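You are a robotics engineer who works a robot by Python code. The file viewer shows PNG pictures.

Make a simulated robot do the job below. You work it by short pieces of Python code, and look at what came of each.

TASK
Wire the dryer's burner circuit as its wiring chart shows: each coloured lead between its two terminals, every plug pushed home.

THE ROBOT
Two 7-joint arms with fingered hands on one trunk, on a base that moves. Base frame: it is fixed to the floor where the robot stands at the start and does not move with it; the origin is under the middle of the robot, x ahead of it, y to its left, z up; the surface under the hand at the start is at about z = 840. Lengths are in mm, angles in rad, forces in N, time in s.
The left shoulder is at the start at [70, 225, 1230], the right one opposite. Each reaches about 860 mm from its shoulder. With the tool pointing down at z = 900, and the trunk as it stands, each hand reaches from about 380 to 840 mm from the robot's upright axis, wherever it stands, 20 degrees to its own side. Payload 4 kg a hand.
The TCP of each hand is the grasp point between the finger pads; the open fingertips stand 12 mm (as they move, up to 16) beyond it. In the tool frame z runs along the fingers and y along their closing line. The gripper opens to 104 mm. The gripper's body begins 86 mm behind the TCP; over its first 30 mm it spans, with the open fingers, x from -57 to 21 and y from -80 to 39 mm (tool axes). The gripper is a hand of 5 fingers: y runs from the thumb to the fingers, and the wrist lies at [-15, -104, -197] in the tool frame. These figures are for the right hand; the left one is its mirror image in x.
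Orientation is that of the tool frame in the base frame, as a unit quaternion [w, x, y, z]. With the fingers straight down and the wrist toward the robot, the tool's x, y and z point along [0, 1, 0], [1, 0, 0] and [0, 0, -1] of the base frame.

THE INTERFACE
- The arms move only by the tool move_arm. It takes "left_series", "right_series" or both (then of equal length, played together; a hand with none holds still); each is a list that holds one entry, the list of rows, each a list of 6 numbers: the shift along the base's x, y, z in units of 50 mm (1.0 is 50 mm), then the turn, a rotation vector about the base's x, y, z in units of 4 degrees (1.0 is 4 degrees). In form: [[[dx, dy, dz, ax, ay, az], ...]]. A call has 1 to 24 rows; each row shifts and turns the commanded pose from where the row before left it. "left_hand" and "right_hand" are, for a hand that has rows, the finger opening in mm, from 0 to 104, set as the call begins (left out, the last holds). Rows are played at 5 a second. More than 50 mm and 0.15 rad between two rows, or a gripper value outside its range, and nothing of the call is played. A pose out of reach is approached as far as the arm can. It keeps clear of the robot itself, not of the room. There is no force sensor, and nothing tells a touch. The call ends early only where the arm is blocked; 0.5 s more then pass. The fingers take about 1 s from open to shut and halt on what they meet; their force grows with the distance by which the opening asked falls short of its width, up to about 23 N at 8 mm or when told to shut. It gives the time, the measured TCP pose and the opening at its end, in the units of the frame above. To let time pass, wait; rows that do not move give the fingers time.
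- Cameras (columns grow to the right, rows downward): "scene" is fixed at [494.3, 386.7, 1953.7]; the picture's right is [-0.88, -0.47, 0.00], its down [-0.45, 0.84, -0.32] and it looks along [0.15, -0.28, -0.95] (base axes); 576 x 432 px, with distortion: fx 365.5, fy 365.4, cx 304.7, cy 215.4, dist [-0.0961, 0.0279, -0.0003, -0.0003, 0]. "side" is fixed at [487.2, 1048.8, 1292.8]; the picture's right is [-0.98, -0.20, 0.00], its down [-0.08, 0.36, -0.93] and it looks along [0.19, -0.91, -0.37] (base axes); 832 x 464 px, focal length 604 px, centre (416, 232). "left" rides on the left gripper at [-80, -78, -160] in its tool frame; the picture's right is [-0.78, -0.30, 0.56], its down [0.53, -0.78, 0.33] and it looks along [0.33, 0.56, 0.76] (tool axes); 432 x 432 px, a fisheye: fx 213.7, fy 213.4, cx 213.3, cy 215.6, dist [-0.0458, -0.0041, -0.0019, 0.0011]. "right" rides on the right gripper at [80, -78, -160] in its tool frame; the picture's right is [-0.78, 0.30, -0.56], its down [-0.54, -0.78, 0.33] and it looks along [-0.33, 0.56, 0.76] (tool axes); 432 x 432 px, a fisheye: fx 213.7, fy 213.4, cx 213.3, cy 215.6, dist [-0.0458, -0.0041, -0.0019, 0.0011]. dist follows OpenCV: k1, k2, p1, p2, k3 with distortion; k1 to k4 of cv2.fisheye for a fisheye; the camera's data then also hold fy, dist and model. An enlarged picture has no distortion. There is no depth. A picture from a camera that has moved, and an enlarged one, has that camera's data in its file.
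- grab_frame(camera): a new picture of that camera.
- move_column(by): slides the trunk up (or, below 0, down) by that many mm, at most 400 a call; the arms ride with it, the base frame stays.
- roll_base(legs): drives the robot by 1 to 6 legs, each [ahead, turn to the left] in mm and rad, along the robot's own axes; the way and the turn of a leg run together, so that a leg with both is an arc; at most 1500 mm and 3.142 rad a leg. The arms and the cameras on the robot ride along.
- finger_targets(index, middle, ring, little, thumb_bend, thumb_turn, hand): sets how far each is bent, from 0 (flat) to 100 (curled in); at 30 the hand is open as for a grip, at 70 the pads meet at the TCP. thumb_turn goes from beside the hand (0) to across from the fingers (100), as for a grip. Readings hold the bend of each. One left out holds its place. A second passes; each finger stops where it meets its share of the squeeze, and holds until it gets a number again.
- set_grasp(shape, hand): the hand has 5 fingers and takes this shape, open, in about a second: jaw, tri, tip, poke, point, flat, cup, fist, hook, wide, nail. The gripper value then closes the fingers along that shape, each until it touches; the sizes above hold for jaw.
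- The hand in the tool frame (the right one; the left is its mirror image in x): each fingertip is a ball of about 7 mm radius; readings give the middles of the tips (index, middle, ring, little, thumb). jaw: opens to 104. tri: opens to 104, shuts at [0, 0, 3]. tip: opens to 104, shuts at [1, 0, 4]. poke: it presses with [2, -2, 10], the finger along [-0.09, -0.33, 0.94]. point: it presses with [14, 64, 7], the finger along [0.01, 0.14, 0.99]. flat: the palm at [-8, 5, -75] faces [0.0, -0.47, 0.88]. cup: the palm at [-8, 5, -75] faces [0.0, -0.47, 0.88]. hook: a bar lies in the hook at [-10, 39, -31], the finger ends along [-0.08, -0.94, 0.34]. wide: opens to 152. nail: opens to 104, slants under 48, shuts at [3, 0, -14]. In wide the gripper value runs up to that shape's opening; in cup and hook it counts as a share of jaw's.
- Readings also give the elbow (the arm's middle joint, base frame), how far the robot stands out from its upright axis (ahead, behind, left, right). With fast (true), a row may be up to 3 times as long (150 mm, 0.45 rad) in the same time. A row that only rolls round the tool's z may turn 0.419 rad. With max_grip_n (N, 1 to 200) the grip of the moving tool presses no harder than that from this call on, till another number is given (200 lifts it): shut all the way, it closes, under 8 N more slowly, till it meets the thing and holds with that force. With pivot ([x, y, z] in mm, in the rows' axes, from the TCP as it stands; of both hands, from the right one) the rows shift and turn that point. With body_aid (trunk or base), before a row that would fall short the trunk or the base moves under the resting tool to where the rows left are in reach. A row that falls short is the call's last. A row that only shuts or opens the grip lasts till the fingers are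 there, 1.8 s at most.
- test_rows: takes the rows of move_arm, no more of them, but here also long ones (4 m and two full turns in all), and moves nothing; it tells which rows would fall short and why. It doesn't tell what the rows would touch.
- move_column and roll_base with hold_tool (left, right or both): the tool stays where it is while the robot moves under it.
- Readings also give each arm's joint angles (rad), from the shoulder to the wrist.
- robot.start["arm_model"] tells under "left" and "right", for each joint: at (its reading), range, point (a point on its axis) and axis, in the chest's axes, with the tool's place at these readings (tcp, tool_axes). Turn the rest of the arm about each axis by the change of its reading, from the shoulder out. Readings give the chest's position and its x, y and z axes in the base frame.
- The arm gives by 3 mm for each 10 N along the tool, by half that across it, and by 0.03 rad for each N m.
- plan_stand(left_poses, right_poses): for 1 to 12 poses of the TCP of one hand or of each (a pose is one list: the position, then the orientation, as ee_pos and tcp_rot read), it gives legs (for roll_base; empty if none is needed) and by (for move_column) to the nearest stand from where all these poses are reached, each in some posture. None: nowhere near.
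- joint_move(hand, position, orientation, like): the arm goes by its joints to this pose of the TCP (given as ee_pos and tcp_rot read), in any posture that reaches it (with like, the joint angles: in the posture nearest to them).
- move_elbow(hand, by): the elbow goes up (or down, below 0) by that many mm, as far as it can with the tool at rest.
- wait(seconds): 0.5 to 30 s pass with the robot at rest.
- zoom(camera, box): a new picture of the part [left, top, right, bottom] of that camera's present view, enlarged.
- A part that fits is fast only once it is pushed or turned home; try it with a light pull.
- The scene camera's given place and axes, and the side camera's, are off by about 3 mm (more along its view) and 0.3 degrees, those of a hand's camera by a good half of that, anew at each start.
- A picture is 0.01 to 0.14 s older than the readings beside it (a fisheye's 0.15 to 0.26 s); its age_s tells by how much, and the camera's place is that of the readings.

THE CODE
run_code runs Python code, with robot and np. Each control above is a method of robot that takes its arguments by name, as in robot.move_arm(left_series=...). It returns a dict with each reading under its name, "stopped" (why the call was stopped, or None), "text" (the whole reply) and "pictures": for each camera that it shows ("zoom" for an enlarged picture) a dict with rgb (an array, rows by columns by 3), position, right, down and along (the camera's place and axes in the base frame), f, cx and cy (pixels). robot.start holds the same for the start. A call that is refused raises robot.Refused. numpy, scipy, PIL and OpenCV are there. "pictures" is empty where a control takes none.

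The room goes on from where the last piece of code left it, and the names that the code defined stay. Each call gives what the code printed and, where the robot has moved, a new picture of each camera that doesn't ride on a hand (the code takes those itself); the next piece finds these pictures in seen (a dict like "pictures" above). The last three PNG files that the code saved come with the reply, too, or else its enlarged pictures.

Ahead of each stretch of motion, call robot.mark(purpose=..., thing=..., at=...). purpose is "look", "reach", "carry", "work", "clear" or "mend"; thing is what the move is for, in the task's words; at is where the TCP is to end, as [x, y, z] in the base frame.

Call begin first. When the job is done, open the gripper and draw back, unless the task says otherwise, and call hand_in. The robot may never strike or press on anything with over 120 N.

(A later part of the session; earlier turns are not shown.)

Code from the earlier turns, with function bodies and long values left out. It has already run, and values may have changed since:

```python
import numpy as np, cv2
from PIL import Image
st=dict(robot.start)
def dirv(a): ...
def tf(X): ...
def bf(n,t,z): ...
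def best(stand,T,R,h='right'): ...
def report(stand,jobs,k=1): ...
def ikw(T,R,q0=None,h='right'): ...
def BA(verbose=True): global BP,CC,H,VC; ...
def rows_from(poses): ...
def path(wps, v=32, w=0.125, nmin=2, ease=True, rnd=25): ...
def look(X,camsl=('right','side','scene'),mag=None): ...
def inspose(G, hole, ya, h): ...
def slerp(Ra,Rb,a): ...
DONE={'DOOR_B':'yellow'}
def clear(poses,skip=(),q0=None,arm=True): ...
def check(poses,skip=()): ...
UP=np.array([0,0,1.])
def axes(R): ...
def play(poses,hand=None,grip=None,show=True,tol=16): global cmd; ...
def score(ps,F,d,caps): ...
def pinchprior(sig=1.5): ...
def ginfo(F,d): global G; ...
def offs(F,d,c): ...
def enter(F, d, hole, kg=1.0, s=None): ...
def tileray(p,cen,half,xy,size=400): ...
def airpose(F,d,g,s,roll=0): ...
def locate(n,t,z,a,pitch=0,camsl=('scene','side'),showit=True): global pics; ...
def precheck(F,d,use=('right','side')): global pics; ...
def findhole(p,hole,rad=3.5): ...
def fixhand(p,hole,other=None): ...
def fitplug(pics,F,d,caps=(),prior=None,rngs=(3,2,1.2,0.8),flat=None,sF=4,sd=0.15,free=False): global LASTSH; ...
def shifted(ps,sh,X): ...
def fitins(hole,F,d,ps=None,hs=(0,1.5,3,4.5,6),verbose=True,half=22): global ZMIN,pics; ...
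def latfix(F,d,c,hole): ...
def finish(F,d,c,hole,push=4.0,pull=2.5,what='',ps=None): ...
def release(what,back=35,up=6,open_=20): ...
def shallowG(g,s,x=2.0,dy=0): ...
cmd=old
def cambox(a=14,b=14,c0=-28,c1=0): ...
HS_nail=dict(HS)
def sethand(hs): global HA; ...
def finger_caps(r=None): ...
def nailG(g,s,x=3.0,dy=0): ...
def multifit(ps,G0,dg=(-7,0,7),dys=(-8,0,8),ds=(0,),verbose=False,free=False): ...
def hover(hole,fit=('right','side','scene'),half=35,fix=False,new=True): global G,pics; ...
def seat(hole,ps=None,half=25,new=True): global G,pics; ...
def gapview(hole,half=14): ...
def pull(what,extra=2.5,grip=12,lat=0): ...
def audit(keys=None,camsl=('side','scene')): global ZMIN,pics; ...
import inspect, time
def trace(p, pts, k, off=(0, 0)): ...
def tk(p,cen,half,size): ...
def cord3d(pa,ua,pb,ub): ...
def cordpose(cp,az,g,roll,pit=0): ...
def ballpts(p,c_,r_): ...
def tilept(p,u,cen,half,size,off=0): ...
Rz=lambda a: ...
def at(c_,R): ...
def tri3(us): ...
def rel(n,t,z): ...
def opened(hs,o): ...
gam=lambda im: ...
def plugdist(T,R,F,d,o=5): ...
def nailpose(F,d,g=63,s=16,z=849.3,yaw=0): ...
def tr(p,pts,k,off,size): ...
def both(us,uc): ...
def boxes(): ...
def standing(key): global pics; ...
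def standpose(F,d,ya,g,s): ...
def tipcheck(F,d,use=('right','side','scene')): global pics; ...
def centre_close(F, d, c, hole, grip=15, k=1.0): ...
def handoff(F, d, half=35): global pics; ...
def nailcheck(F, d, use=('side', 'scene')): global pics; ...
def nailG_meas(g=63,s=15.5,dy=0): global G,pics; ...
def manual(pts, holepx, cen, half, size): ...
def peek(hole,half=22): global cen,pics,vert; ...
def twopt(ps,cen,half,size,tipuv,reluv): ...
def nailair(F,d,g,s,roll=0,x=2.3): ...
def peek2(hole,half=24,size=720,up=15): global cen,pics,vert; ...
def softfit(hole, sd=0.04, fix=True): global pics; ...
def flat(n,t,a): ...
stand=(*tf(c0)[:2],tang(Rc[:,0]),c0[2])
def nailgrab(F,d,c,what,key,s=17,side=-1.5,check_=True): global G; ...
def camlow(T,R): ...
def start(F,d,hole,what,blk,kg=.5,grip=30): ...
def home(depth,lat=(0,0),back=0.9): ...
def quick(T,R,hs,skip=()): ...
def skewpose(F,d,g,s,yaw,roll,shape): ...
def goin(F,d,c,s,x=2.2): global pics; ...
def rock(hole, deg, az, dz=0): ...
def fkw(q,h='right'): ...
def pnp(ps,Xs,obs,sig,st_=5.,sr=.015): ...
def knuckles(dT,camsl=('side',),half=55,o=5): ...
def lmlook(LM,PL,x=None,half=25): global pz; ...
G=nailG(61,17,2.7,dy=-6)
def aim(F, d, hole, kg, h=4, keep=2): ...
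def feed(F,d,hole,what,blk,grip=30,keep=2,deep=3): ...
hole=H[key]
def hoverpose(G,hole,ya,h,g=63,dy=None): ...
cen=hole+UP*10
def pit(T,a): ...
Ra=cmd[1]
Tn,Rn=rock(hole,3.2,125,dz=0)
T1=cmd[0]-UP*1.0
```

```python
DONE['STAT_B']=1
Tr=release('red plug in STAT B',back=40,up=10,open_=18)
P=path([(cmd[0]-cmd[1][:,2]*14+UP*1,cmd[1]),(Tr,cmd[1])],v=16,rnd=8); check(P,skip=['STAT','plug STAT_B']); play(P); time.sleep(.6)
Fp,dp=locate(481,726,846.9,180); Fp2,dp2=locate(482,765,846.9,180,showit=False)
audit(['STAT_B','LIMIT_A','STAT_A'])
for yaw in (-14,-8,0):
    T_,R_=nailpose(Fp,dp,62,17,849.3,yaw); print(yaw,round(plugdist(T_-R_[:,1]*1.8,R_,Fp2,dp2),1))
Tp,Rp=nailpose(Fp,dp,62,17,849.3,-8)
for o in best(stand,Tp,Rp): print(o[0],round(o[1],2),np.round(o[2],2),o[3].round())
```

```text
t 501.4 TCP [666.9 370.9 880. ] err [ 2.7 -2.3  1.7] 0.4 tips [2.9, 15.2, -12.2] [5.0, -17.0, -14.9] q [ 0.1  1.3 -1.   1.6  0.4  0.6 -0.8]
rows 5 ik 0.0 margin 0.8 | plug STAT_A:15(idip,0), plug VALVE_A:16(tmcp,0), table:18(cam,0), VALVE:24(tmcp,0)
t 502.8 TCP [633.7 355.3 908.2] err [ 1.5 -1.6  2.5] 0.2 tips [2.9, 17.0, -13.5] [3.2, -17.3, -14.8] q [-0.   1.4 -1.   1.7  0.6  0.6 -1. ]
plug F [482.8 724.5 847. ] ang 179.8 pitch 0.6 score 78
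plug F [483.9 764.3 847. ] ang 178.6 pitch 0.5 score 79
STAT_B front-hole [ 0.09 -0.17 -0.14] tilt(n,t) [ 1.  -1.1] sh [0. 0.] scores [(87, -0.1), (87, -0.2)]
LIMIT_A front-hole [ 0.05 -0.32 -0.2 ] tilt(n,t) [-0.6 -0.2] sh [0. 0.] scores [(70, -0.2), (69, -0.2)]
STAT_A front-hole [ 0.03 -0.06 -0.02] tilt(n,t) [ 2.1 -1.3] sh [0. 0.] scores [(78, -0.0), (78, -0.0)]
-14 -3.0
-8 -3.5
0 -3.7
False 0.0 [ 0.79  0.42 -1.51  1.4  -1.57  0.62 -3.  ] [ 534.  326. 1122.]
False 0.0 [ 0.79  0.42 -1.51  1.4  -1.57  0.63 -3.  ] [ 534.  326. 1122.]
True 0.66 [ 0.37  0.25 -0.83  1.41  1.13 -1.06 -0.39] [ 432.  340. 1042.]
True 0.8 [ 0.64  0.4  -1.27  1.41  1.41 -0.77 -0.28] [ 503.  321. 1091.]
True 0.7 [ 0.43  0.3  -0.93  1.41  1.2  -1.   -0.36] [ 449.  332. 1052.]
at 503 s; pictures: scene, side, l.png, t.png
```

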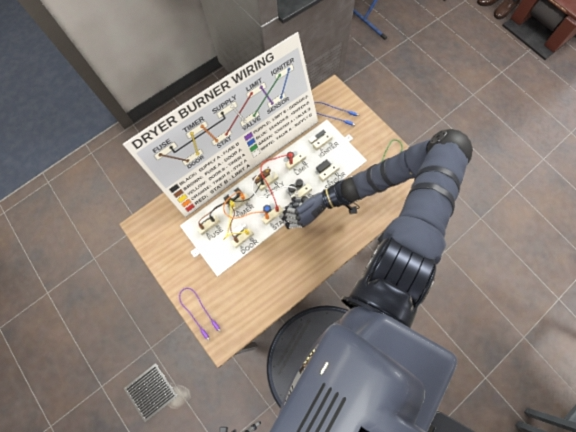

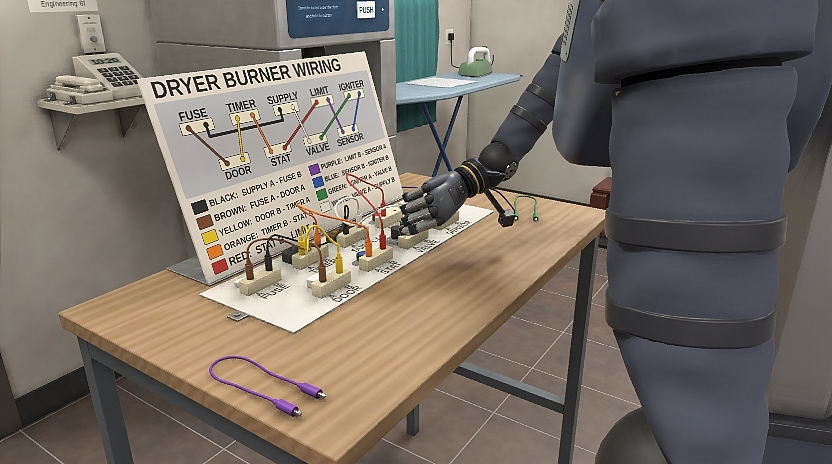

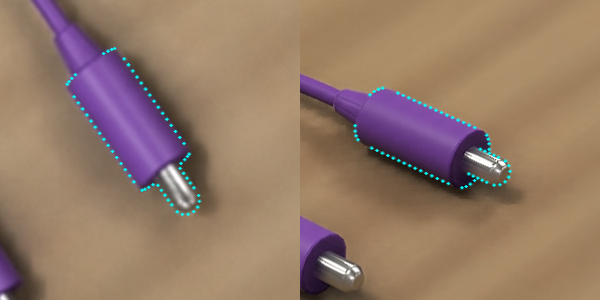

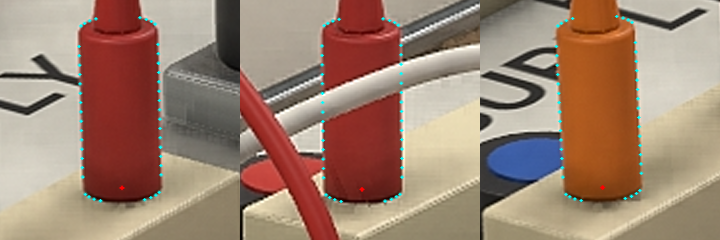

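```python
Fg,dg=locate(548.6,38,846.9,116,showit=False); Fg2,dg2=locate(510.6,21,846.9,116,showit=False)
Fb,db=locate(748.5,-39.3,846.9,-149,showit=False); Fb2,db2=locate(767.5,-75.3,846.9,-149,showit=False)
Gn=nailG(63,16,3,dy=-4)
jobs=[('LIMIT_B',*inspose(Gn,H['LIMIT_B'],112,-10)),('SENSOR_A',*inspose(Gn,H['SENSOR_A'],90,-10)),('green pick',*nailpose(Fg2,dg2,62,17,849.3,-8)),('IGNITER_A',*inspose(Gn,H['IGNITER_A'],100,-10)),('VALVE_B',*inspose(Gn,H['VALVE_B'],115,-10)),('blue pick',*nailpose(Fb2,db2,62,17,849.3,-8)),('IGNITER_B',*inspose(Gn,H['IGNITER_B'],112,-10)),('SENSOR_B',*inspose(Gn,H['SENSOR_B'],115,-10))]
report(stand,jobs)
for n_,T_,R_ in jobs: print(n_,camlow(T_,R_),quick(T_,R_,HS_nail,skip=[n_.split('_')[0]]))
```

```text
plug F [552.6  32.8 844.4] ang 114.8 pitch 0.7 score 28
plug F [511.3  22.6 847.4] ang 115.0 pitch 0.4 score 46
plug F [749.2 -38.5 847.7] ang -161.8 pitch 14.7 score 37
plug F [769.3 -77.6 844.7] ang -151.8 pitch -0.7 score 40
(np.float64(143.63388373165776), np.float64(547.1656124466894), np.float64(20.030036058065832), np.float64(1338.1))
   LIMIT_B True 0.69 [ 0.19  1.07 -0.71  0.73 -0.13  1.21 -0.28] [ 427.  110. 1173.] 0.0
   SENSOR_A True 0.72 [-0.43  0.39  0.73  1.4  -1.24  1.09  0.27] [ 228.  191. 1060.] 0.0
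   green pick True 0.6 [-0.49  0.75  0.84  0.77  1.73 -1.4  -1.21] [ 275.  105. 1128.] 0.0
   IGNITER_A True 0.54 [ 0.1   1.04 -0.54  0.58 -0.11  1.23 -0.25] [ 414.  108. 1166.] 0.0
   VALVE_B True 0.8 [-0.35  1.23 -0.49  1.31  0.1   0.93 -0.53] [ 368.   62. 1220.] 0.0
   blue pick False 0.06 [-1.01  1.97  0.13  0.33  0.44  1.95  0.27] [ 505.  117. 1391.] 888.7
   IGNITER_B False 0.0 [ 0.32  0.64 -1.77  0.03 -2.28 -2.   -3.  ] [ 427.  217. 1075.] 507.7
   SENSOR_B True 0.66 [-0.25  1.17 -0.5   0.83 -0.01  1.35 -0.45] [ 373.   72. 1200.] 0.0
LIMIT_B (np.float64(13.8), array([622.,  61., 859.]), 645) (np.float64(7.4158771589109875), 'plug LIMIT_A', 'idip')
SENSOR_A (np.float64(17.8), array([482., 102., 859.]), 497) (np.float64(18.186386183596937), 'floor', 'cam')
green pick (np.float64(163.8), array([ 427.,  -12., 1005.]), 461) (np.float64(2.1651380251848877), 'floor', 'ttip')
IGNITER_A (np.float64(17.8), array([599.,  14., 859.]), 617) (np.float64(18.186386183596937), 'floor', 'cam')
VALVE_B (np.float64(17.8), array([528., 113., 859.]), 551) (np.float64(8.997917973337831), 'plug VALVE_A', 'idip')
blue pick (np.float64(159.8), array([ 808., -160., 1005.]), 837) (np.float64(2.1651380251848877), 'floor', 'ttip')
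IGNITER_B (np.float64(13.8), array([622., -57., 859.]), 645) (np.float64(18.186386183596937), 'floor', 'cam')
SENSOR_B (np.float64(17.8), array([527.,  -5., 859.]), 550) (np.float64(18.186386183596937), 'floor', 'cam')
at 503 s; pictures: 1443_zoom.png, 1444_zoom.png, 1445_zoom.png
```

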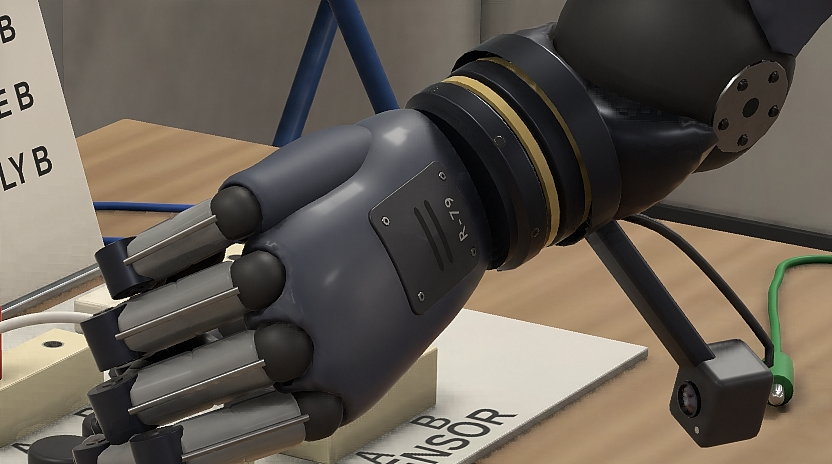

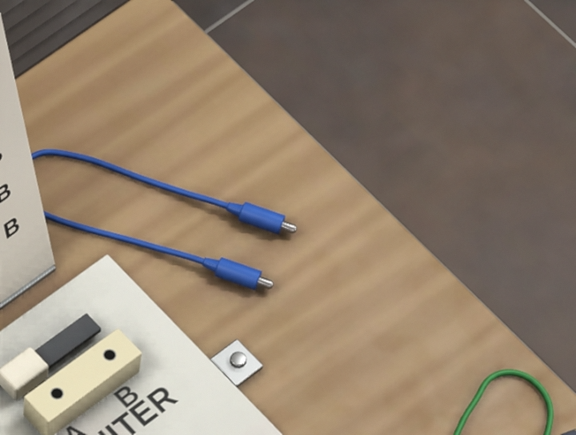

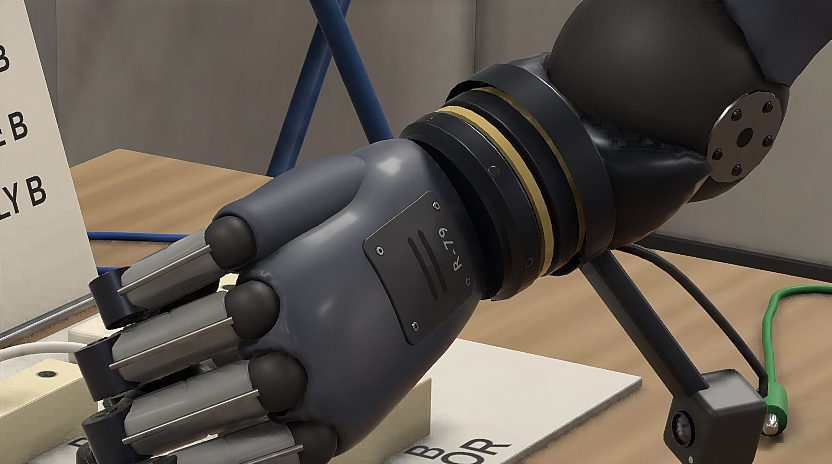

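```python
Tp,Rp=nailpose(Fp,dp,61,17,849.3,-8); Tp=Tp-Rp[:,1]*2.0; print(quick(Tp,Rp,opened(HS_nail,4.5)))
R0=cmd[1].copy()
def trace(P,every=2):
    q=np.array(st['right_joint angles'])
    for i,(T_,R_) in enumerate(P):
        q,e,mg,el=ikw(T_,R_,q)
        if i%every==0 or i==len(P)-1: print(i,tf(T_).round(),q.round(1),round(mg,2),round(e),camlow(T_,R_)[0])
for ya,fr in ((-34,.0),(-34,.2),(-20,.2),(0,.4)):
    Rm=slerp(Rz(ya)@R0,Rp,fr)
    wps=[(bf(575,420,930),Rm),(bf(515,650,905),slerp(Rm,Rp,.85)),(Tp+UP*38,Rp),(Tp+UP*13,Rp)]
    P=path(wps,v=38,w=0.14); print(ya,fr); clear(P); print(robot.test_rows(right_series=[rows_from(P)[:24]])['text'][:100])
```

```text
(np.float64(1.7175617935010905), 'floor', 'rpip')
-34 0.0
rows 19 ik 97.9 margin 0.0 | table:15(rpip,18), plug STAT_B:30(ttip,0), plug VALVE_A:38(tip,0), STAT:47(ttip,0)
every row is in reach
right fingertips at the last pose, as now bent (base frame): [[747.0, 492.0, 8
-34 0.2
rows 18 ik 91.1 margin 0.0 | table:15(rpip,17), plug STAT_B:29(ttip,0), plug VALVE_A:36(tip,0), STAT:46(ttip,0)
every row is in reach
right fingertips at the last pose, as now bent (base frame): [[747.0, 491.0, 8
-20 0.2
rows 16 ik 32.7 margin 0.0 | table:15(rpip,15), plug STAT_B:31(ttip,0), plug VALVE_A:40(tip,0), plug STAT_A:47(itip,0)
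every row is in reach
right fingertips at the last pose, as now bent (base frame): [[747.0, 491.0, 8
0 0.4
rows 16 ik 0.0 margin 0.19 | table:15(rpip,15), plug STAT_B:29(ttip,0), plug VALVE_A:35(tip,0), STAT:46(ttip,0)
every row is in reach
right fingertips at the last pose, as now bent (base frame): [[747.0, 492.0, 8
at 503 s; pictures: scene, side
```

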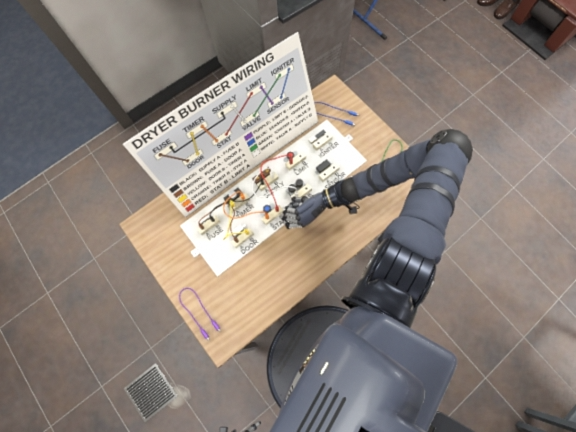

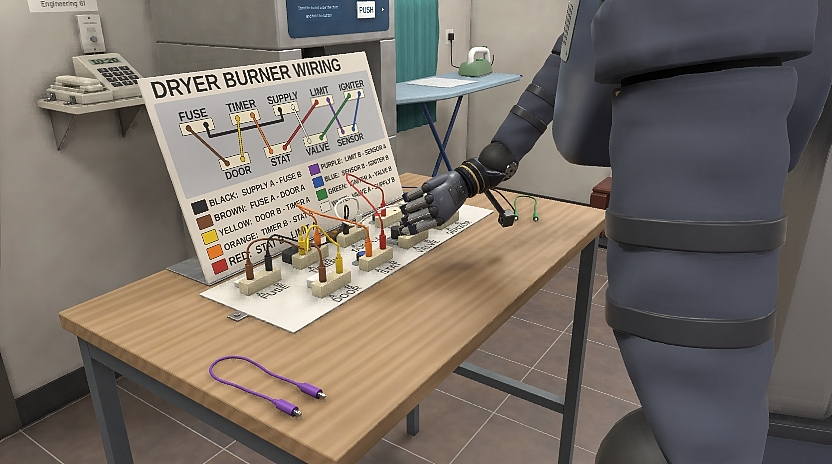

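```python
Tp,Rp=nailpose(Fp,dp,62.5,17,849.3,-8); Tp=Tp-Rp[:,1]*2.0
Rm=slerp(R0,Rp,.4)
wps=[(bf(570,420,930),Rm),(bf(515,650,905),slerp(Rm,Rp,.85)),(Tp+UP*38,Rp),(Tp+UP*13,Rp)]
P=path(wps,v=36,w=0.14); P+=[P[-1]]; c_=check(P); assert c_>5
robot.mark(purpose='reach',thing='purple plug',at=list(Tp))
play(P,hand=19); time.sleep(.6)
c=nailcheck(Fp,dp); print(tf(c).round(1)); offs(Fp,dp,c)
```

```text
rows 17 ik 0.0 margin 0.36 | table:16(rpip,15), plug STAT_B:29(ttip,0), plug VALVE_A:36(tip,0), STAT:46(ttip,0)
t 507.1 TCP [497.2 724.6 849.5] err [1.9 1.1 1.2] 0.3 tips [2.9, 17.0, -13.5] [3.2, -17.3, -14.8] q [ 1.4  0.2 -2.5  1.5  0.5  0.2  1.5]
tip shift [ 1.  -0.6  1.3] [-0.5  0.1] edges 51
[501.9 723.4 864.8]
outward 17.8 y 1.1 s 19.0
at 507 s; pictures: scene, side, t.png
```

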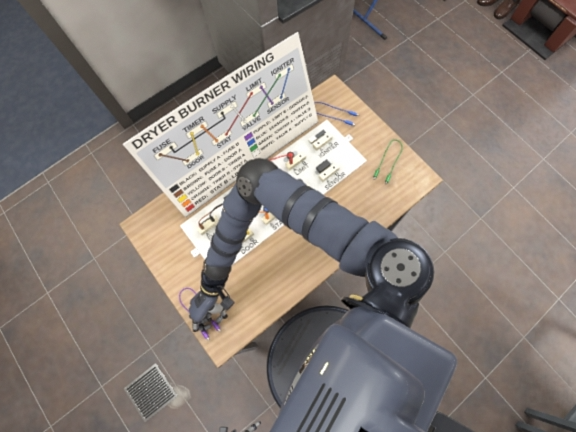

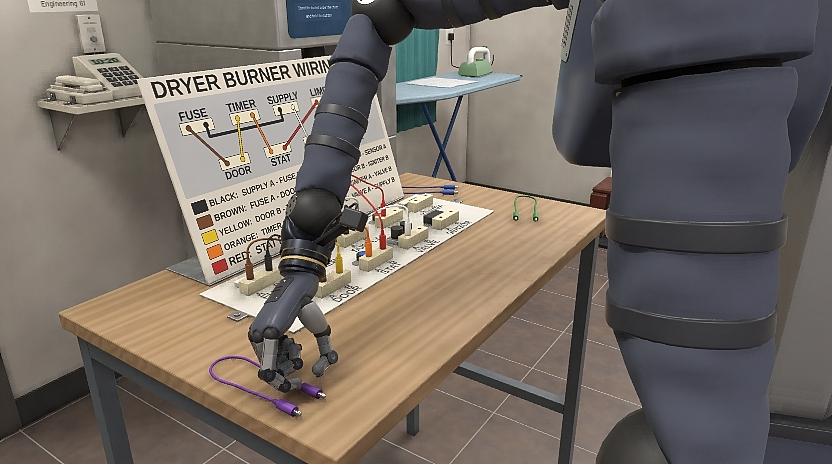

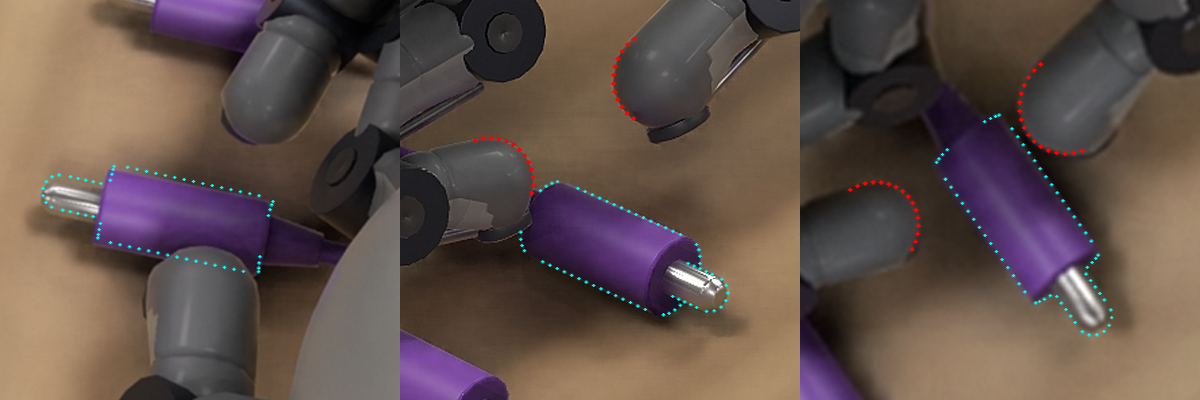

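```python
key='LIMIT_B'; hole=H[key]
nailgrab(Fp,dp,c,'purple plug',key,s=18,side=-2.0)
F,d=nailG_meas(63,18,-6)
```

```text
rows 4 ik 0.0 margin 0.2 | table:0(rpip,3), plug DOOR_A:91(wrist,3), DOOR:111(wrist,3), plug DOOR_B:116(wrist,3)
t 508.1 TCP [495.4 722.7 834.2] err [1.6 0.1 1.4] 0.2 tips [3.0, 17.3, -15.2] [3.2, -17.3, -14.8] q [ 1.4  0.2 -2.5  1.4  0.5  0.2  1.4]
tip shift [ 1.1 -1.1 -0.7] [-1.  -0.7] edges 46
[500.6 721.1 848.3] wanted [500.5 722.5 849.2]
t 509.5 TCP [495.5 722.6 834. ] err [1.7 0.  1.2] 0.3 tips [3.3, 9.7, -12.8] [2.6, -13.0, -14.6] q [ 1.4  0.2 -2.5  1.4  0.5  0.2  1.4]
t 510.8 TCP [496.2 722.1 860.4] err [ 2.3 -0.5  1.6] 0.2 tips [4.0, 9.7, -13.6] [2.6, -13.0, -14.6] q [ 1.4  0.2 -2.5  1.5  0.5  0.2  1.4]
score 86 gamma 65.3 dy -7.8 s 17.0 outward 2.9 tip dist 22.7
(array([17.22, -5.  , -4.42]), array([ 0.9 , -0.14,  0.41])) [-0.66  0.07]
at 511 s; pictures: scene, side, t.png
```

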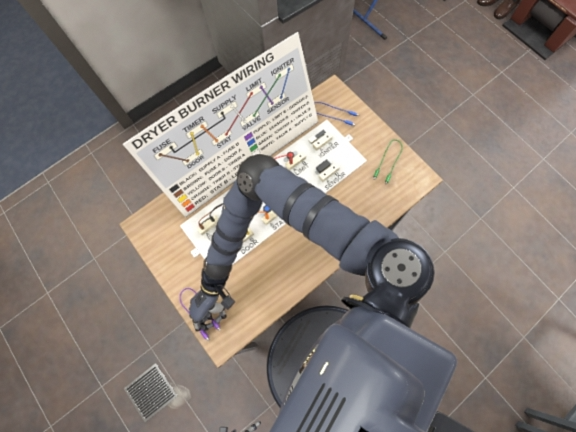

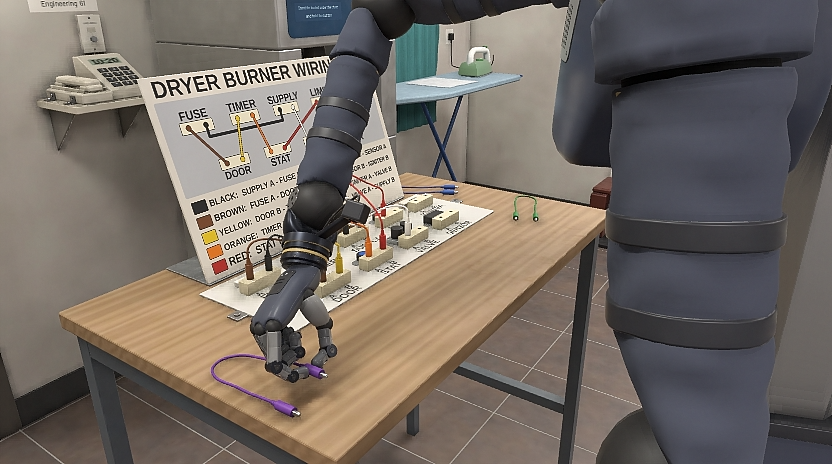

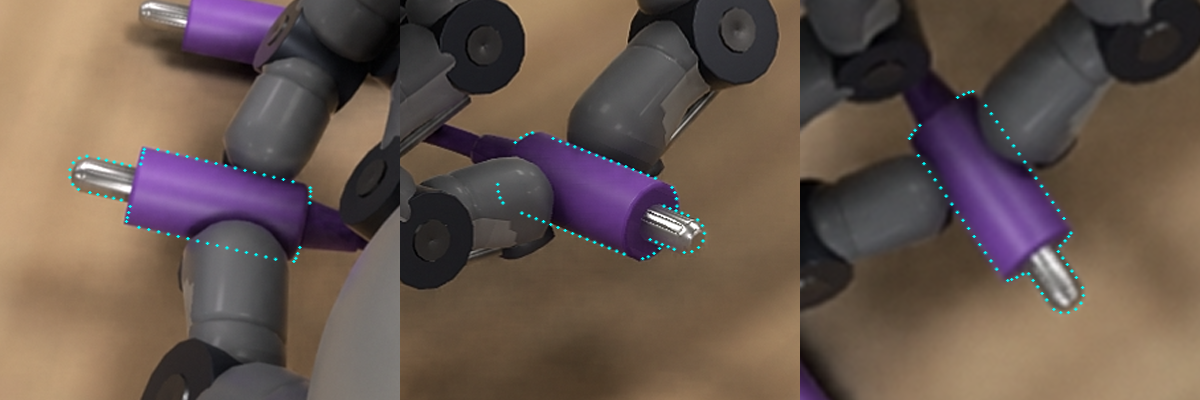

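```python
Th,Rh=hoverpose(G,hole,114,9,62,dy=-5); T0,R0=cmd[0].copy(),cmd[1].copy()
Rv=hoverpose(G,hole,100,9,62,dy=-5)[1]
wps=[(bf(492,690,900),slerp(R0,Rv,.08)),(bf(490,420,925),slerp(R0,Rv,.6)),(bf(500,190,930),Rv),(bf(540,105,935),slerp(Rv,Rh,.3)),(bf(650,140,945),slerp(Rv,Rh,.8)),(bf(735,182,936),Rh),(Th+UP*20-Rh[:,2]*8,Rh),(Th,Rh)]
P=path(wps,v=34,w=0.12,rnd=30); P+=[P[-1]]; clear(P,skip=['LIMIT']); trace(P)
def longtest(P):
    idx=list(range(1,len(P),2)) if len(P)>24 else list(range(len(P)))
    if idx[-1]!=len(P)-1: idx.append(len(P)-1)
    print(robot.test_rows(right_series=[rows_from([P[i] for i in idx])])['text'][:300])
longtest(P)
```

```text
rows 30 ik 0.0 margin 0.17 | plug LIMIT_A:7(idip,28), LIMITc:37(ttip,28), table:40(cam,28), IGNITER:40(tip,28)
0 [493. 711. 873.] [ 1.4  0.3 -2.4  1.6  0.3  0.1  1.6] 0.17 0 200.3
2 [492. 658. 903.] [ 1.4  0.6 -2.2  1.9  0.8 -0.2  0.8] 0.37 0 222.0
4 [491. 592. 909.] [ 0.7  0.9 -1.5  2.1  0.8 -0.6  0.2] 0.4 0 213.5
6 [491. 525. 915.] [ 0.4  1.1 -1.2  2.3  0.5 -0.6  0.1] 0.24 0 199.7
8 [490. 459. 921.] [ 0.   1.4 -1.1  2.3  0.  -0.4  0.3] 0.17 0 181.3
10 [491. 393. 926.] [-0.2  1.6 -1.   2.3 -1.2 -0.4  1.3] 0.2 0 158.5
12 [494. 326. 927.] [-0.1  1.7 -1.3  2.2 -1.8 -0.7  1.7] 0.32 0 132.1
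14 [497. 260. 928.] [-0.2  1.7 -1.4  2.  -2.  -1.   1.8] 0.51 0 101.6
16 [502. 194. 930.] [-0.2  1.6 -1.5  1.8 -2.1 -1.3  1.8] 0.74 0 74.0
18 [527. 133. 933.] [-0.2  1.6 -1.5  1.5 -2.2 -1.4  2. ] 0.61 0 72.8
20 [573. 115. 938.] [-0.2  1.6 -1.4  1.3 -2.3 -1.4  2.2] 0.57 0 77.5
22 [635. 136. 943.] [-0.   1.6 -1.2  1.3 -2.5 -1.3  2.4] 0.38 0 82.9
24 [695. 162. 940.] [ 0.5  1.5 -1.6  1.1 -2.6 -1.2  2.6] 0.22 0 79.8
26 [751. 190. 926.] [ 0.9  1.3 -2.   1.  -2.6 -1.2  2.6] 0.29 0 65.6
28 [768. 198. 900.] [ 0.9  1.2 -2.   0.8 -2.5 -1.3  2.6] 0.38 0 35.4
29 [768. 198. 900.] [ 0.9  1.2 -2.   0.8 -2.5 -1.3  2.6] 0.38 0 35.4
every row is in reach
right fingertips at the last pose, as now bent (base frame): [[773.0, -101.0, 905.0], [745.0, -117.0, 934.0], [745.0, -122.0, 951.0], [746.0, -124.0, 963.0], [773.0, -124.0, 905.0]]
at 511 s; pictures: scene, side
```

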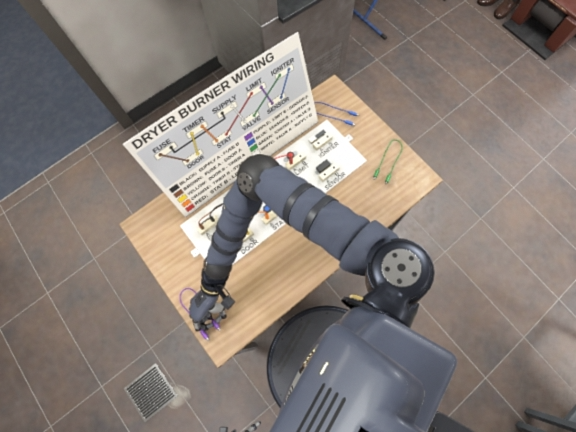

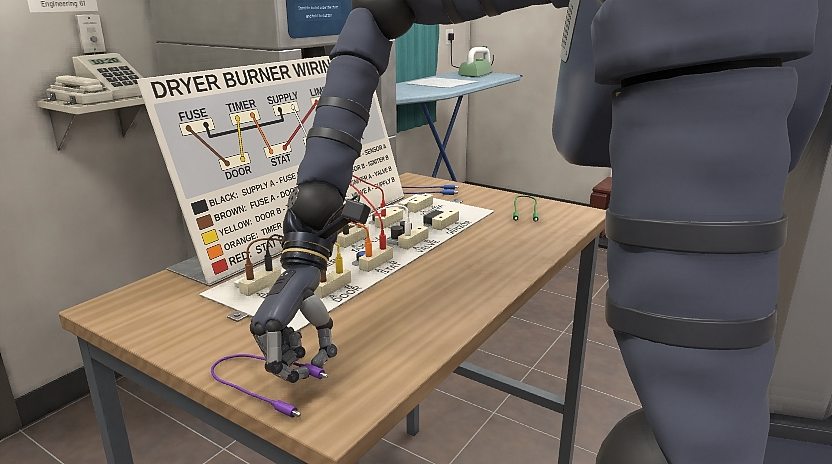

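```python
for yv,f0,f1 in ((116,.15,.65),(125,.2,.7),(135,.2,.7)):
    Rv=hoverpose(G,hole,yv,9,62,dy=-5)[1]
    wps=[(bf(498,690,900),slerp(R0,Rv,f0)),(bf(520,420,925),slerp(R0,Rv,f1)),(bf(515,200,930),slerp(Rv,Rh,.7)),(bf(545,110,935),Rh),(bf(650,140,945),Rh),(bf(735,182,936),Rh),(Th+UP*20-Rh[:,2]*8,Rh),(Th,Rh)]
    P=path(wps,v=34,w=0.12,rnd=30); P+=[P[-1]]; print(yv); clear(P,skip=['LIMIT']); trace(P,4)
```

```text
116
rows 30 ik 0.0 margin 0.01 | plug LIMIT_A:7(idip,28), LIMITc:37(ttip,28), table:37(tip,0), IGNITER:40(tip,28)
0 [495. 714. 870.] [ 1.4  0.3 -2.4  1.6  0.3  0.1  1.6] 0.17 0 195.4
4 [505. 609. 908.] [ 0.8  0.9 -1.5  2.   0.9 -0.5  0. ] 0.46 0 202.9
8 [515. 477. 920.] [ 0.2  1.3 -1.2  2.2  0.6 -0.2 -0.3] 0.29 0 169.6
12 [518. 344. 927.] [-0.9  0.6  0.4  2.1 -1.3  0.9  0.8] 0.23 0 126.1
16 [516. 211. 930.] [-0.7  0.3  0.9  1.7 -1.1  1.5  0.2] 0.4 0 75.0
20 [571. 118. 938.] [-0.7  0.7  0.8  1.2 -0.9  1.6  0.1] 0.44 0 77.0
24 [695. 162. 940.] [-0.4  0.9  0.4  1.1 -0.8  1.3  0.1] 0.67 0 79.8
28 [768. 198. 900.] [ 0.1  1.  -0.3  0.8 -0.5  1.3 -0.1] 0.74 0 35.4
29 [768. 198. 900.] [ 0.1  1.  -0.3  0.8 -0.5  1.3 -0.1] 0.75 0 35.4
125
rows 31 ik 0.0 margin 0.18 | plug LIMIT_A:7(idip,29), table:34(tip,0), LIMITc:37(ttip,29), IGNITER:40(tip,29)
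0 [495. 716. 867.] [ 1.4  0.3 -2.4  1.6  0.3  0.1  1.6] 0.18 0 192.1
4 [502. 635. 905.] [ 0.9  0.8 -1.7  2.   0.9 -0.5  0.1] 0.52 0 197.6
8 [513. 504. 917.] [ 0.4  1.3 -1.3  2.2  0.9 -0.2 -0.6] 0.33 0 163.7
12 [519. 373. 926.] [ 0.1  1.6 -1.3  2.1  0.7  0.4 -0.8] 0.44 0 124.8
16 [516. 241. 929.] [-0.1  1.7 -1.4  1.7  0.7  1.1 -1.1] 0.78 0 82.7
20 [548. 120. 935.] [-0.1  1.6 -1.4  1.3  0.7  1.4 -1. ] 0.56 0 74.6
24 [666. 148. 943.] [ 0.   1.5 -1.1  1.2  0.5  1.3 -0.6] 0.74 0 82.6
28 [765. 197. 911.] [ 0.3  1.2 -1.   0.8  0.   1.2 -0.3] 0.81 0 46.2
30 [768. 198. 900.] [ 0.3  1.1 -0.9  0.8 -0.   1.2 -0.3] 0.75 0 35.4
135
rows 31 ik 7.8 margin 0.0 | plug LIMIT_A:7(idip,29), table:34(tip,0), LIMITc:37(ttip,29), IGNITER:40(tip,29)
0 [495. 717. 866.] [ 1.4  0.3 -2.4  1.6  0.3  0.1  1.6] 0.18 0 191.6
4 [502. 638. 905.] [ 1.2  0.8 -2.   2.   0.8 -0.3  0.3] 0.55 0 195.2
8 [513. 507. 917.] [ 0.5  1.3 -1.4  2.1  1.6 -0.2 -1.3] 0.39 0 160.4
12 [519. 375. 926.] [-0.7  0.4  0.5  2.   1.7 -1.3 -2.3] 0.5 0 122.8
16 [516. 242. 929.] [-0.6  0.3  0.9  1.7  1.9 -1.6 -2.8] 0.19 0 83.0
20 [547. 121. 935.] [-0.6  0.5  1.   1.3  1.9 -1.8 -3. ] 0.01 0 74.5
24 [666. 148. 943.] [-0.3  0.6  0.8  1.2  1.9 -1.6 -2.9] 0.1 0 82.6
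28 [765. 197. 911.] [ 0.1  0.7  0.5  0.8  1.8 -1.5 -3. ] 0.02 0 46.2
30 [768. 198. 900.] [ 0.1  0.7  0.5  0.8  1.7 -1.6 -3. ] 0.0 8 35.4
at 511 s; pictures: none, as the robot has not moved
```

```python
Rv=hoverpose(G,hole,121,9,62,dy=-5)[1]
wps=[(bf(498,690,900),slerp(R0,Rv,.2)),(bf(518,420,925),slerp(R0,Rv,.7)),(bf(515,210,930),slerp(Rv,Rh,.6)),(bf(545,115,935),Rh)]
P=path(wps,v=34,w=0.12,rnd=30); check(P); play(P,hand=0,grip=16); time.sleep(.5)
pz=look(bf(520,260,880),('side','scene'),mag=2.5)
Image.fromarray(pz[0]['rgb']).save('b.png'); Image.fromarray(pz[1]['rgb']).save('c.png')
```

```text
rows 22 ik 0.0 margin 0.18 | table:34(tip,0), plug DOOR_A:119(wrist,0), SENSOR:122(tip,20), plug STAT_B:129(tip,11)
t 517.2 TCP [547.4 115.  933.5] err [ 2.4  0.  -1.5] 0.3 tips [3.6, 7.6, -14.2] [3.7, -11.5, -14.5] q [-0.9  0.7  0.7  1.3 -0.7  1.5 -0.1]
at 517 s; pictures: scene, side, b.png, c.png
```

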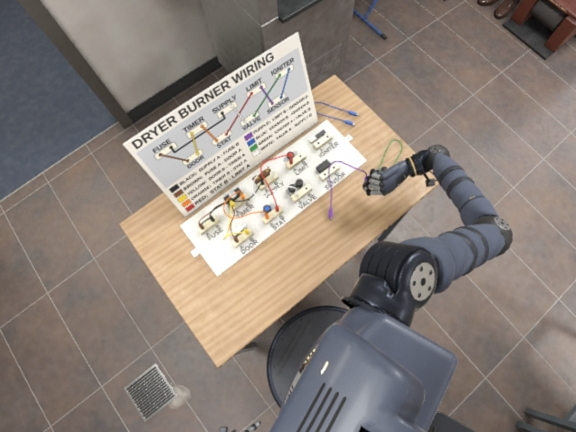

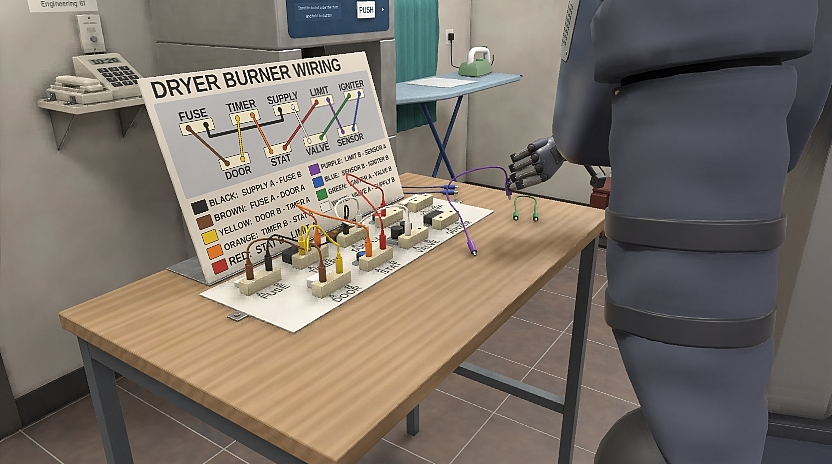

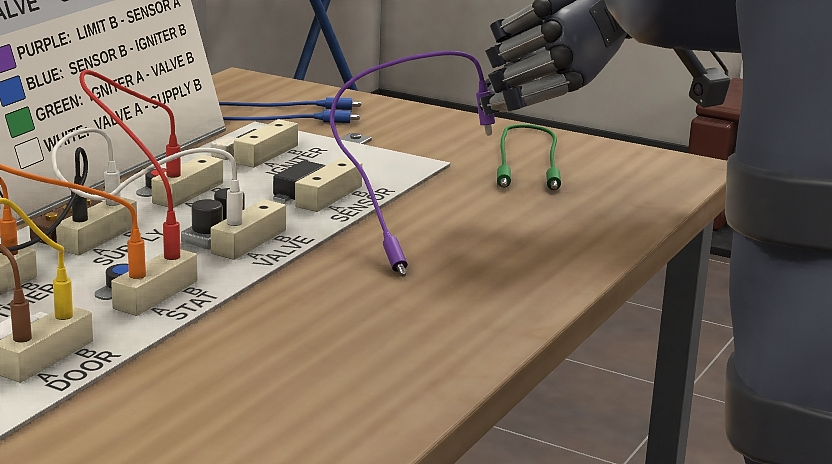

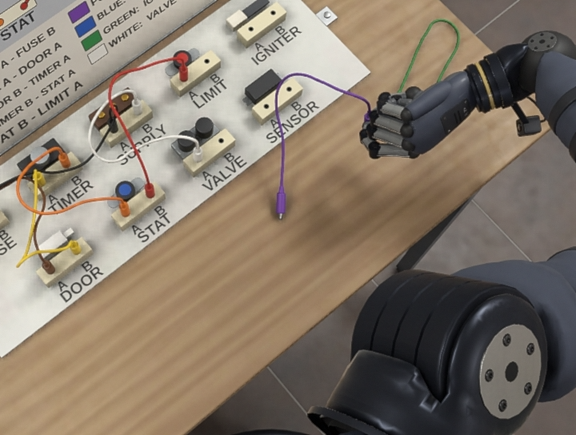

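```python
F,d=nailG_meas(66,17,-4)
Th,Rh=hoverpose(G,hole,116,8,62,dy=-4)
Tend=inspose(nailG(62,17,3,dy=-4),hole,116,-10.5)[0]; print(camlow(Tend,Rh)); clear([(Tend,Rh)],skip=['LIMIT'])
wps=[(bf(650,142,945),Rh),(bf(735,180,936),Rh),(Th+UP*20-Rh[:,2]*9,Rh),(Th,Rh)]
P=path(wps,v=30,w=0.12,rnd=22); P+=[P[-1]]; c_=check(P,skip=['LIMIT']); assert c_>3
play(P); time.sleep(.6); peek2(hole,half=22,up=12)
```

```text
score 70 gamma 72.6 dy 5.0 s 16.7 outward 4.4 tip dist 19.1
(array([18.24, -0.94, -5.18]), array([0.95, 0.09, 0.3 ])) [-1.55  1.18]
(np.float64(17.3), array([632.,  51., 862.]), 655)
rows 1 ik 0.0 margin 0.58 | plug LIMIT_A:10(idip,0), LIMITc:20(ttip,0), table:22(cam,0), IGNITER:22(tmcp,0)
rows 12 ik 0.0 margin 0.43 | plug LIMIT_A:7(idip,10), LIMITc:34(ttip,10), IGNITER:38(tip,10), table:40(cam,10)
t 519.9 TCP [775.2 194.6 901.4] err [3.  0.2 2.6] 0.3 tips [3.7, 8.2, -12.6] [3.3, -12.0, -15.0] q [ 0.1  0.9  0.   0.7 -0.9  1.4 -0. ]
at 521 s; pictures: scene, side, t.png, u.png
```

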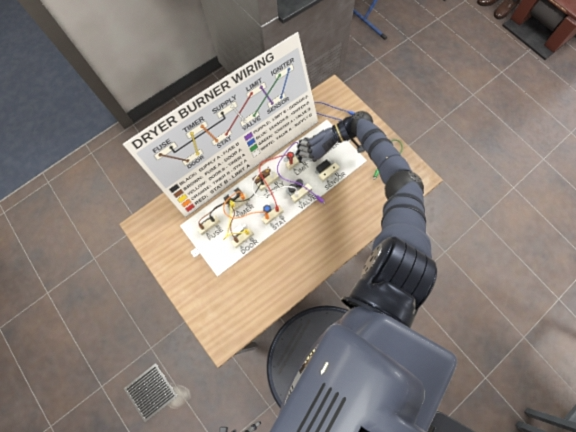

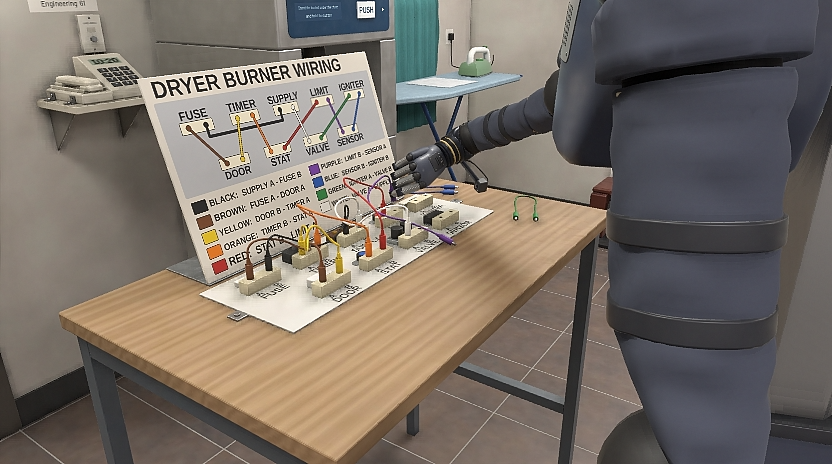

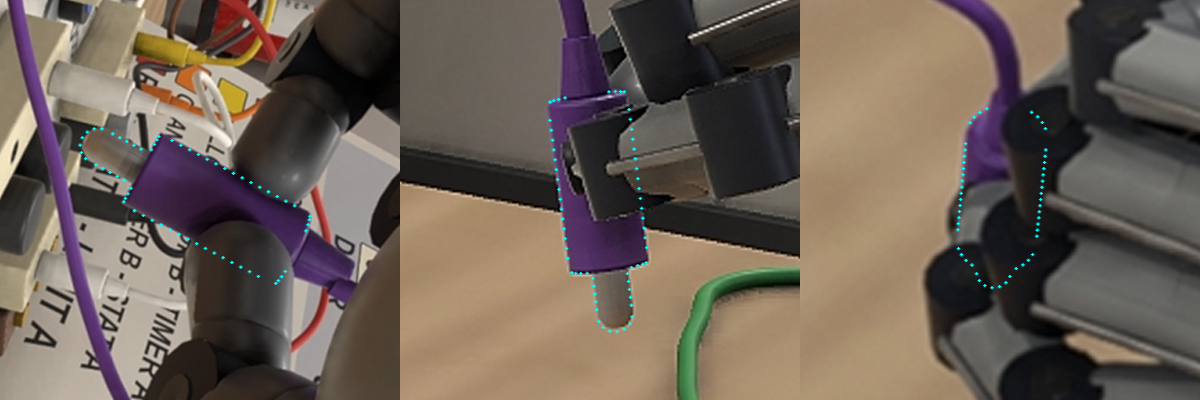

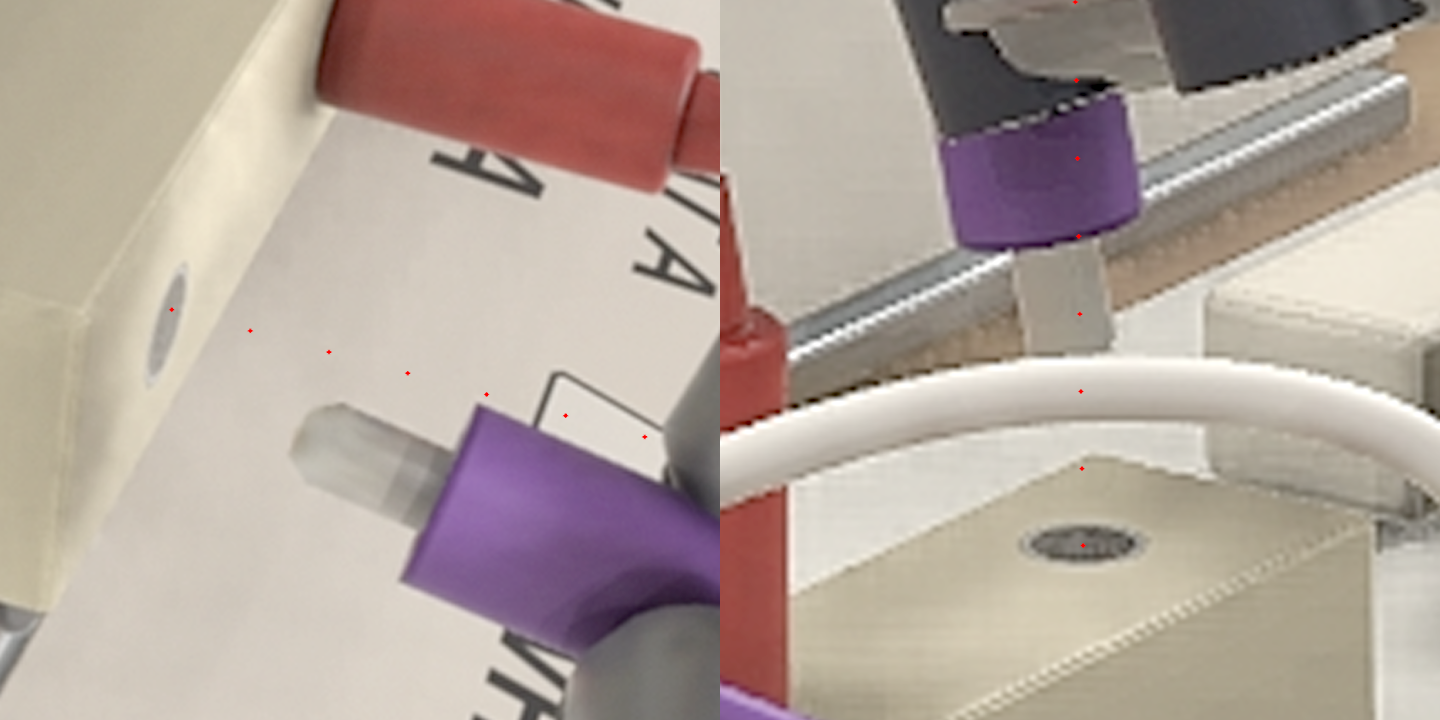

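```python
F,d,sh=manual([[(-10,(297,434)),(0,(440,492)),(8,(564,546))],[(-10,(1073,377)),(0,(1050,224)),(5,(1038,148))]],(167,323),cen,22,720); print(sh); ginfo(F,d)
Ta,Ra=aim(F,d,hole,.1,h=3.0,keep=2.5); print(camlow(Ta-UP*14,Ra))
P=path([(Ta,Ra)],v=4,w=0.05,ease=False)+[(Ta,Ra)]*2; check(P,skip=['LIMIT']); play(P); time.sleep(.6); peek2(hole,half=20,up=10)
```

```text
tip-hole [ 3.  -3.3  9.2] tilt [ 9.2 -0. ] res [-0.4 -0.2  0.2  0.1  0.  -0.1 -0.   0.1 -0.  -0.1 -0.  -0.3 -0.3  0.1]
[-0.26  0.84]
gamma 70.1 dy -0.1 s 18.2 outward 1.4 tip dist 20.2
(np.float64(14.6), array([634.,  54., 860.]), 657)
rows 4 ik 0.0 margin 0.65 | plug LIMIT_A:6(idip,0), LIMITc:30(ttip,1), table:33(cam,1), IGNITER:34(tmcp,1)
t 521.4 TCP [771.2 197.6 893.8] err [ 2.5 -0.5  1.1] 0.1 tips [3.7, 8.2, -12.6] [3.3, -12.0, -15.0] q [ 0.1  0.9  0.1  0.7 -0.9  1.4 -0. ]
at 521 s; pictures: scene, side, u.png
```

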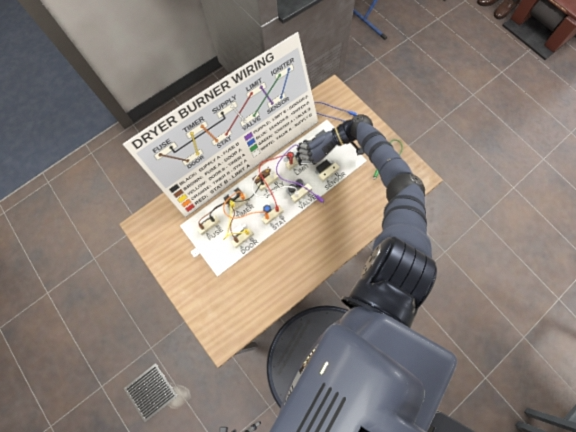

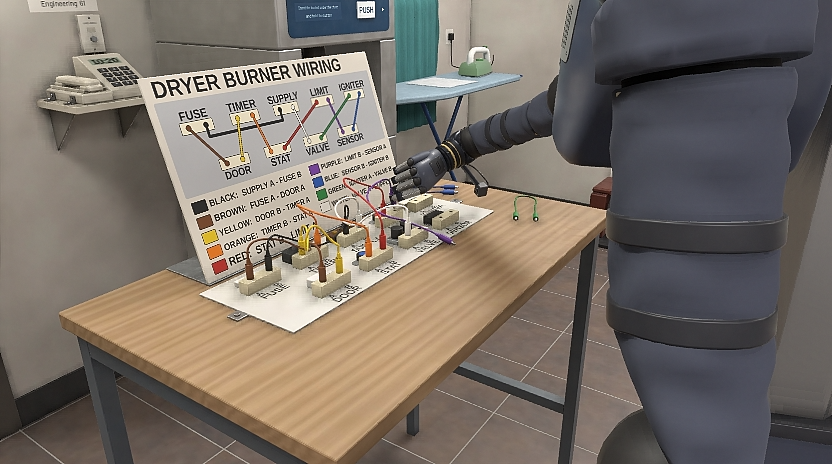

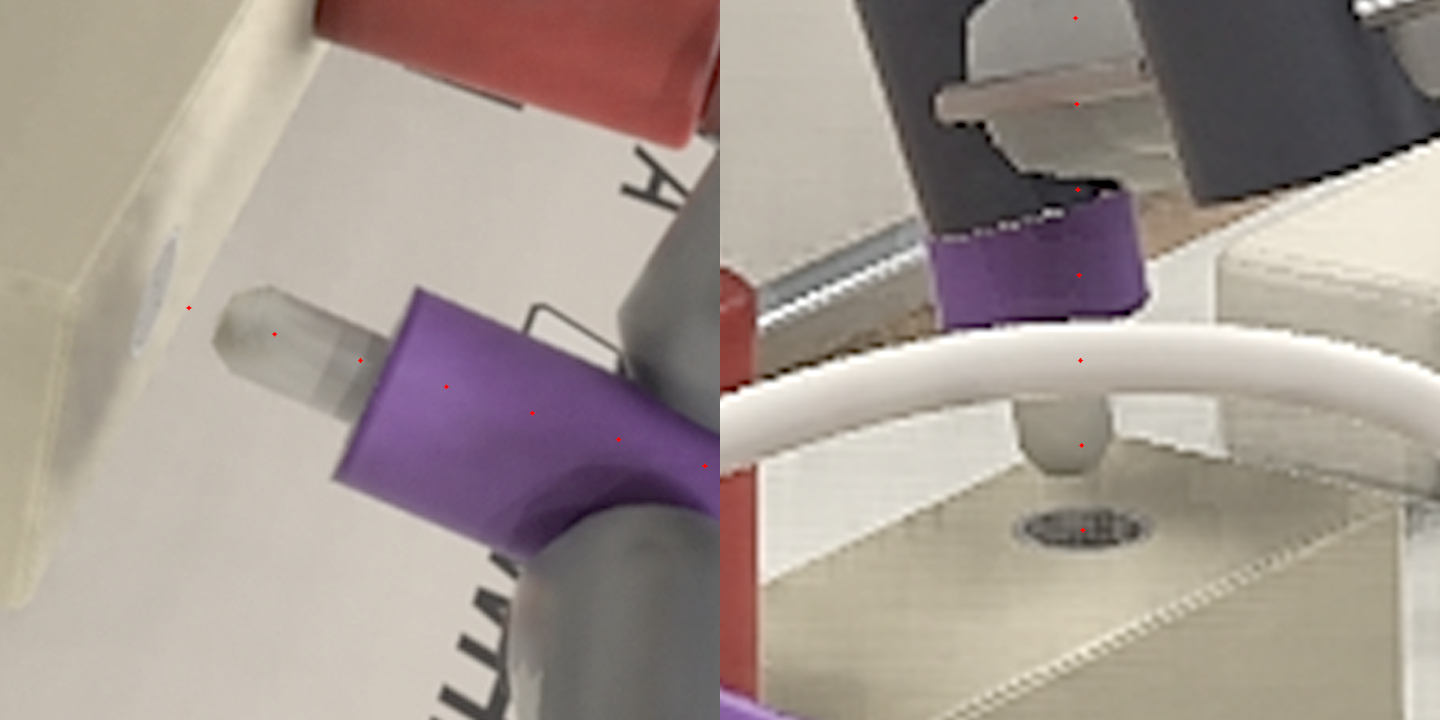

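```python
F,d,sh=manual([[(-10,(220,318)),(0,(376,383)),(8,(512,444))],[(-10,(1069,472)),(0,(1046,305))]],(156,291),cen,20,720)
feed(F,d,hole,'purple plug into LIMIT B','LIMIT',grip=16,deep=1.5)
```

```text
tip-hole [0.7 0.4 3.4] tilt [ 7.9 -0. ] res [-0.3 -0.2  0.2  0.1 -0.1 -0.1 -0.1 -0.  -0.  -0.3 -0.2  0.1]
rows 9 ik 0.0 margin 0.65 | plug LIMIT_A:7(idip,0), LIMITc:23(ttip,7), table:24(cam,7), IGNITER:25(tmcp,7)
lat [-2.9 -1.4  0. ] camera (np.float64(13.7), array([630.,  52., 859.]), 654)
t 523.4 TCP [768.  194.1 886.7] err [ 2.9 -2.3  3.9] 0.3 tips [4.2, 7.8, -13.5] [3.3, -12.0, -15.0] q [ 0.1  0.8  0.   0.7 -0.9  1.4 -0.1]
at 523 s; pictures: scene, side, t.png
```

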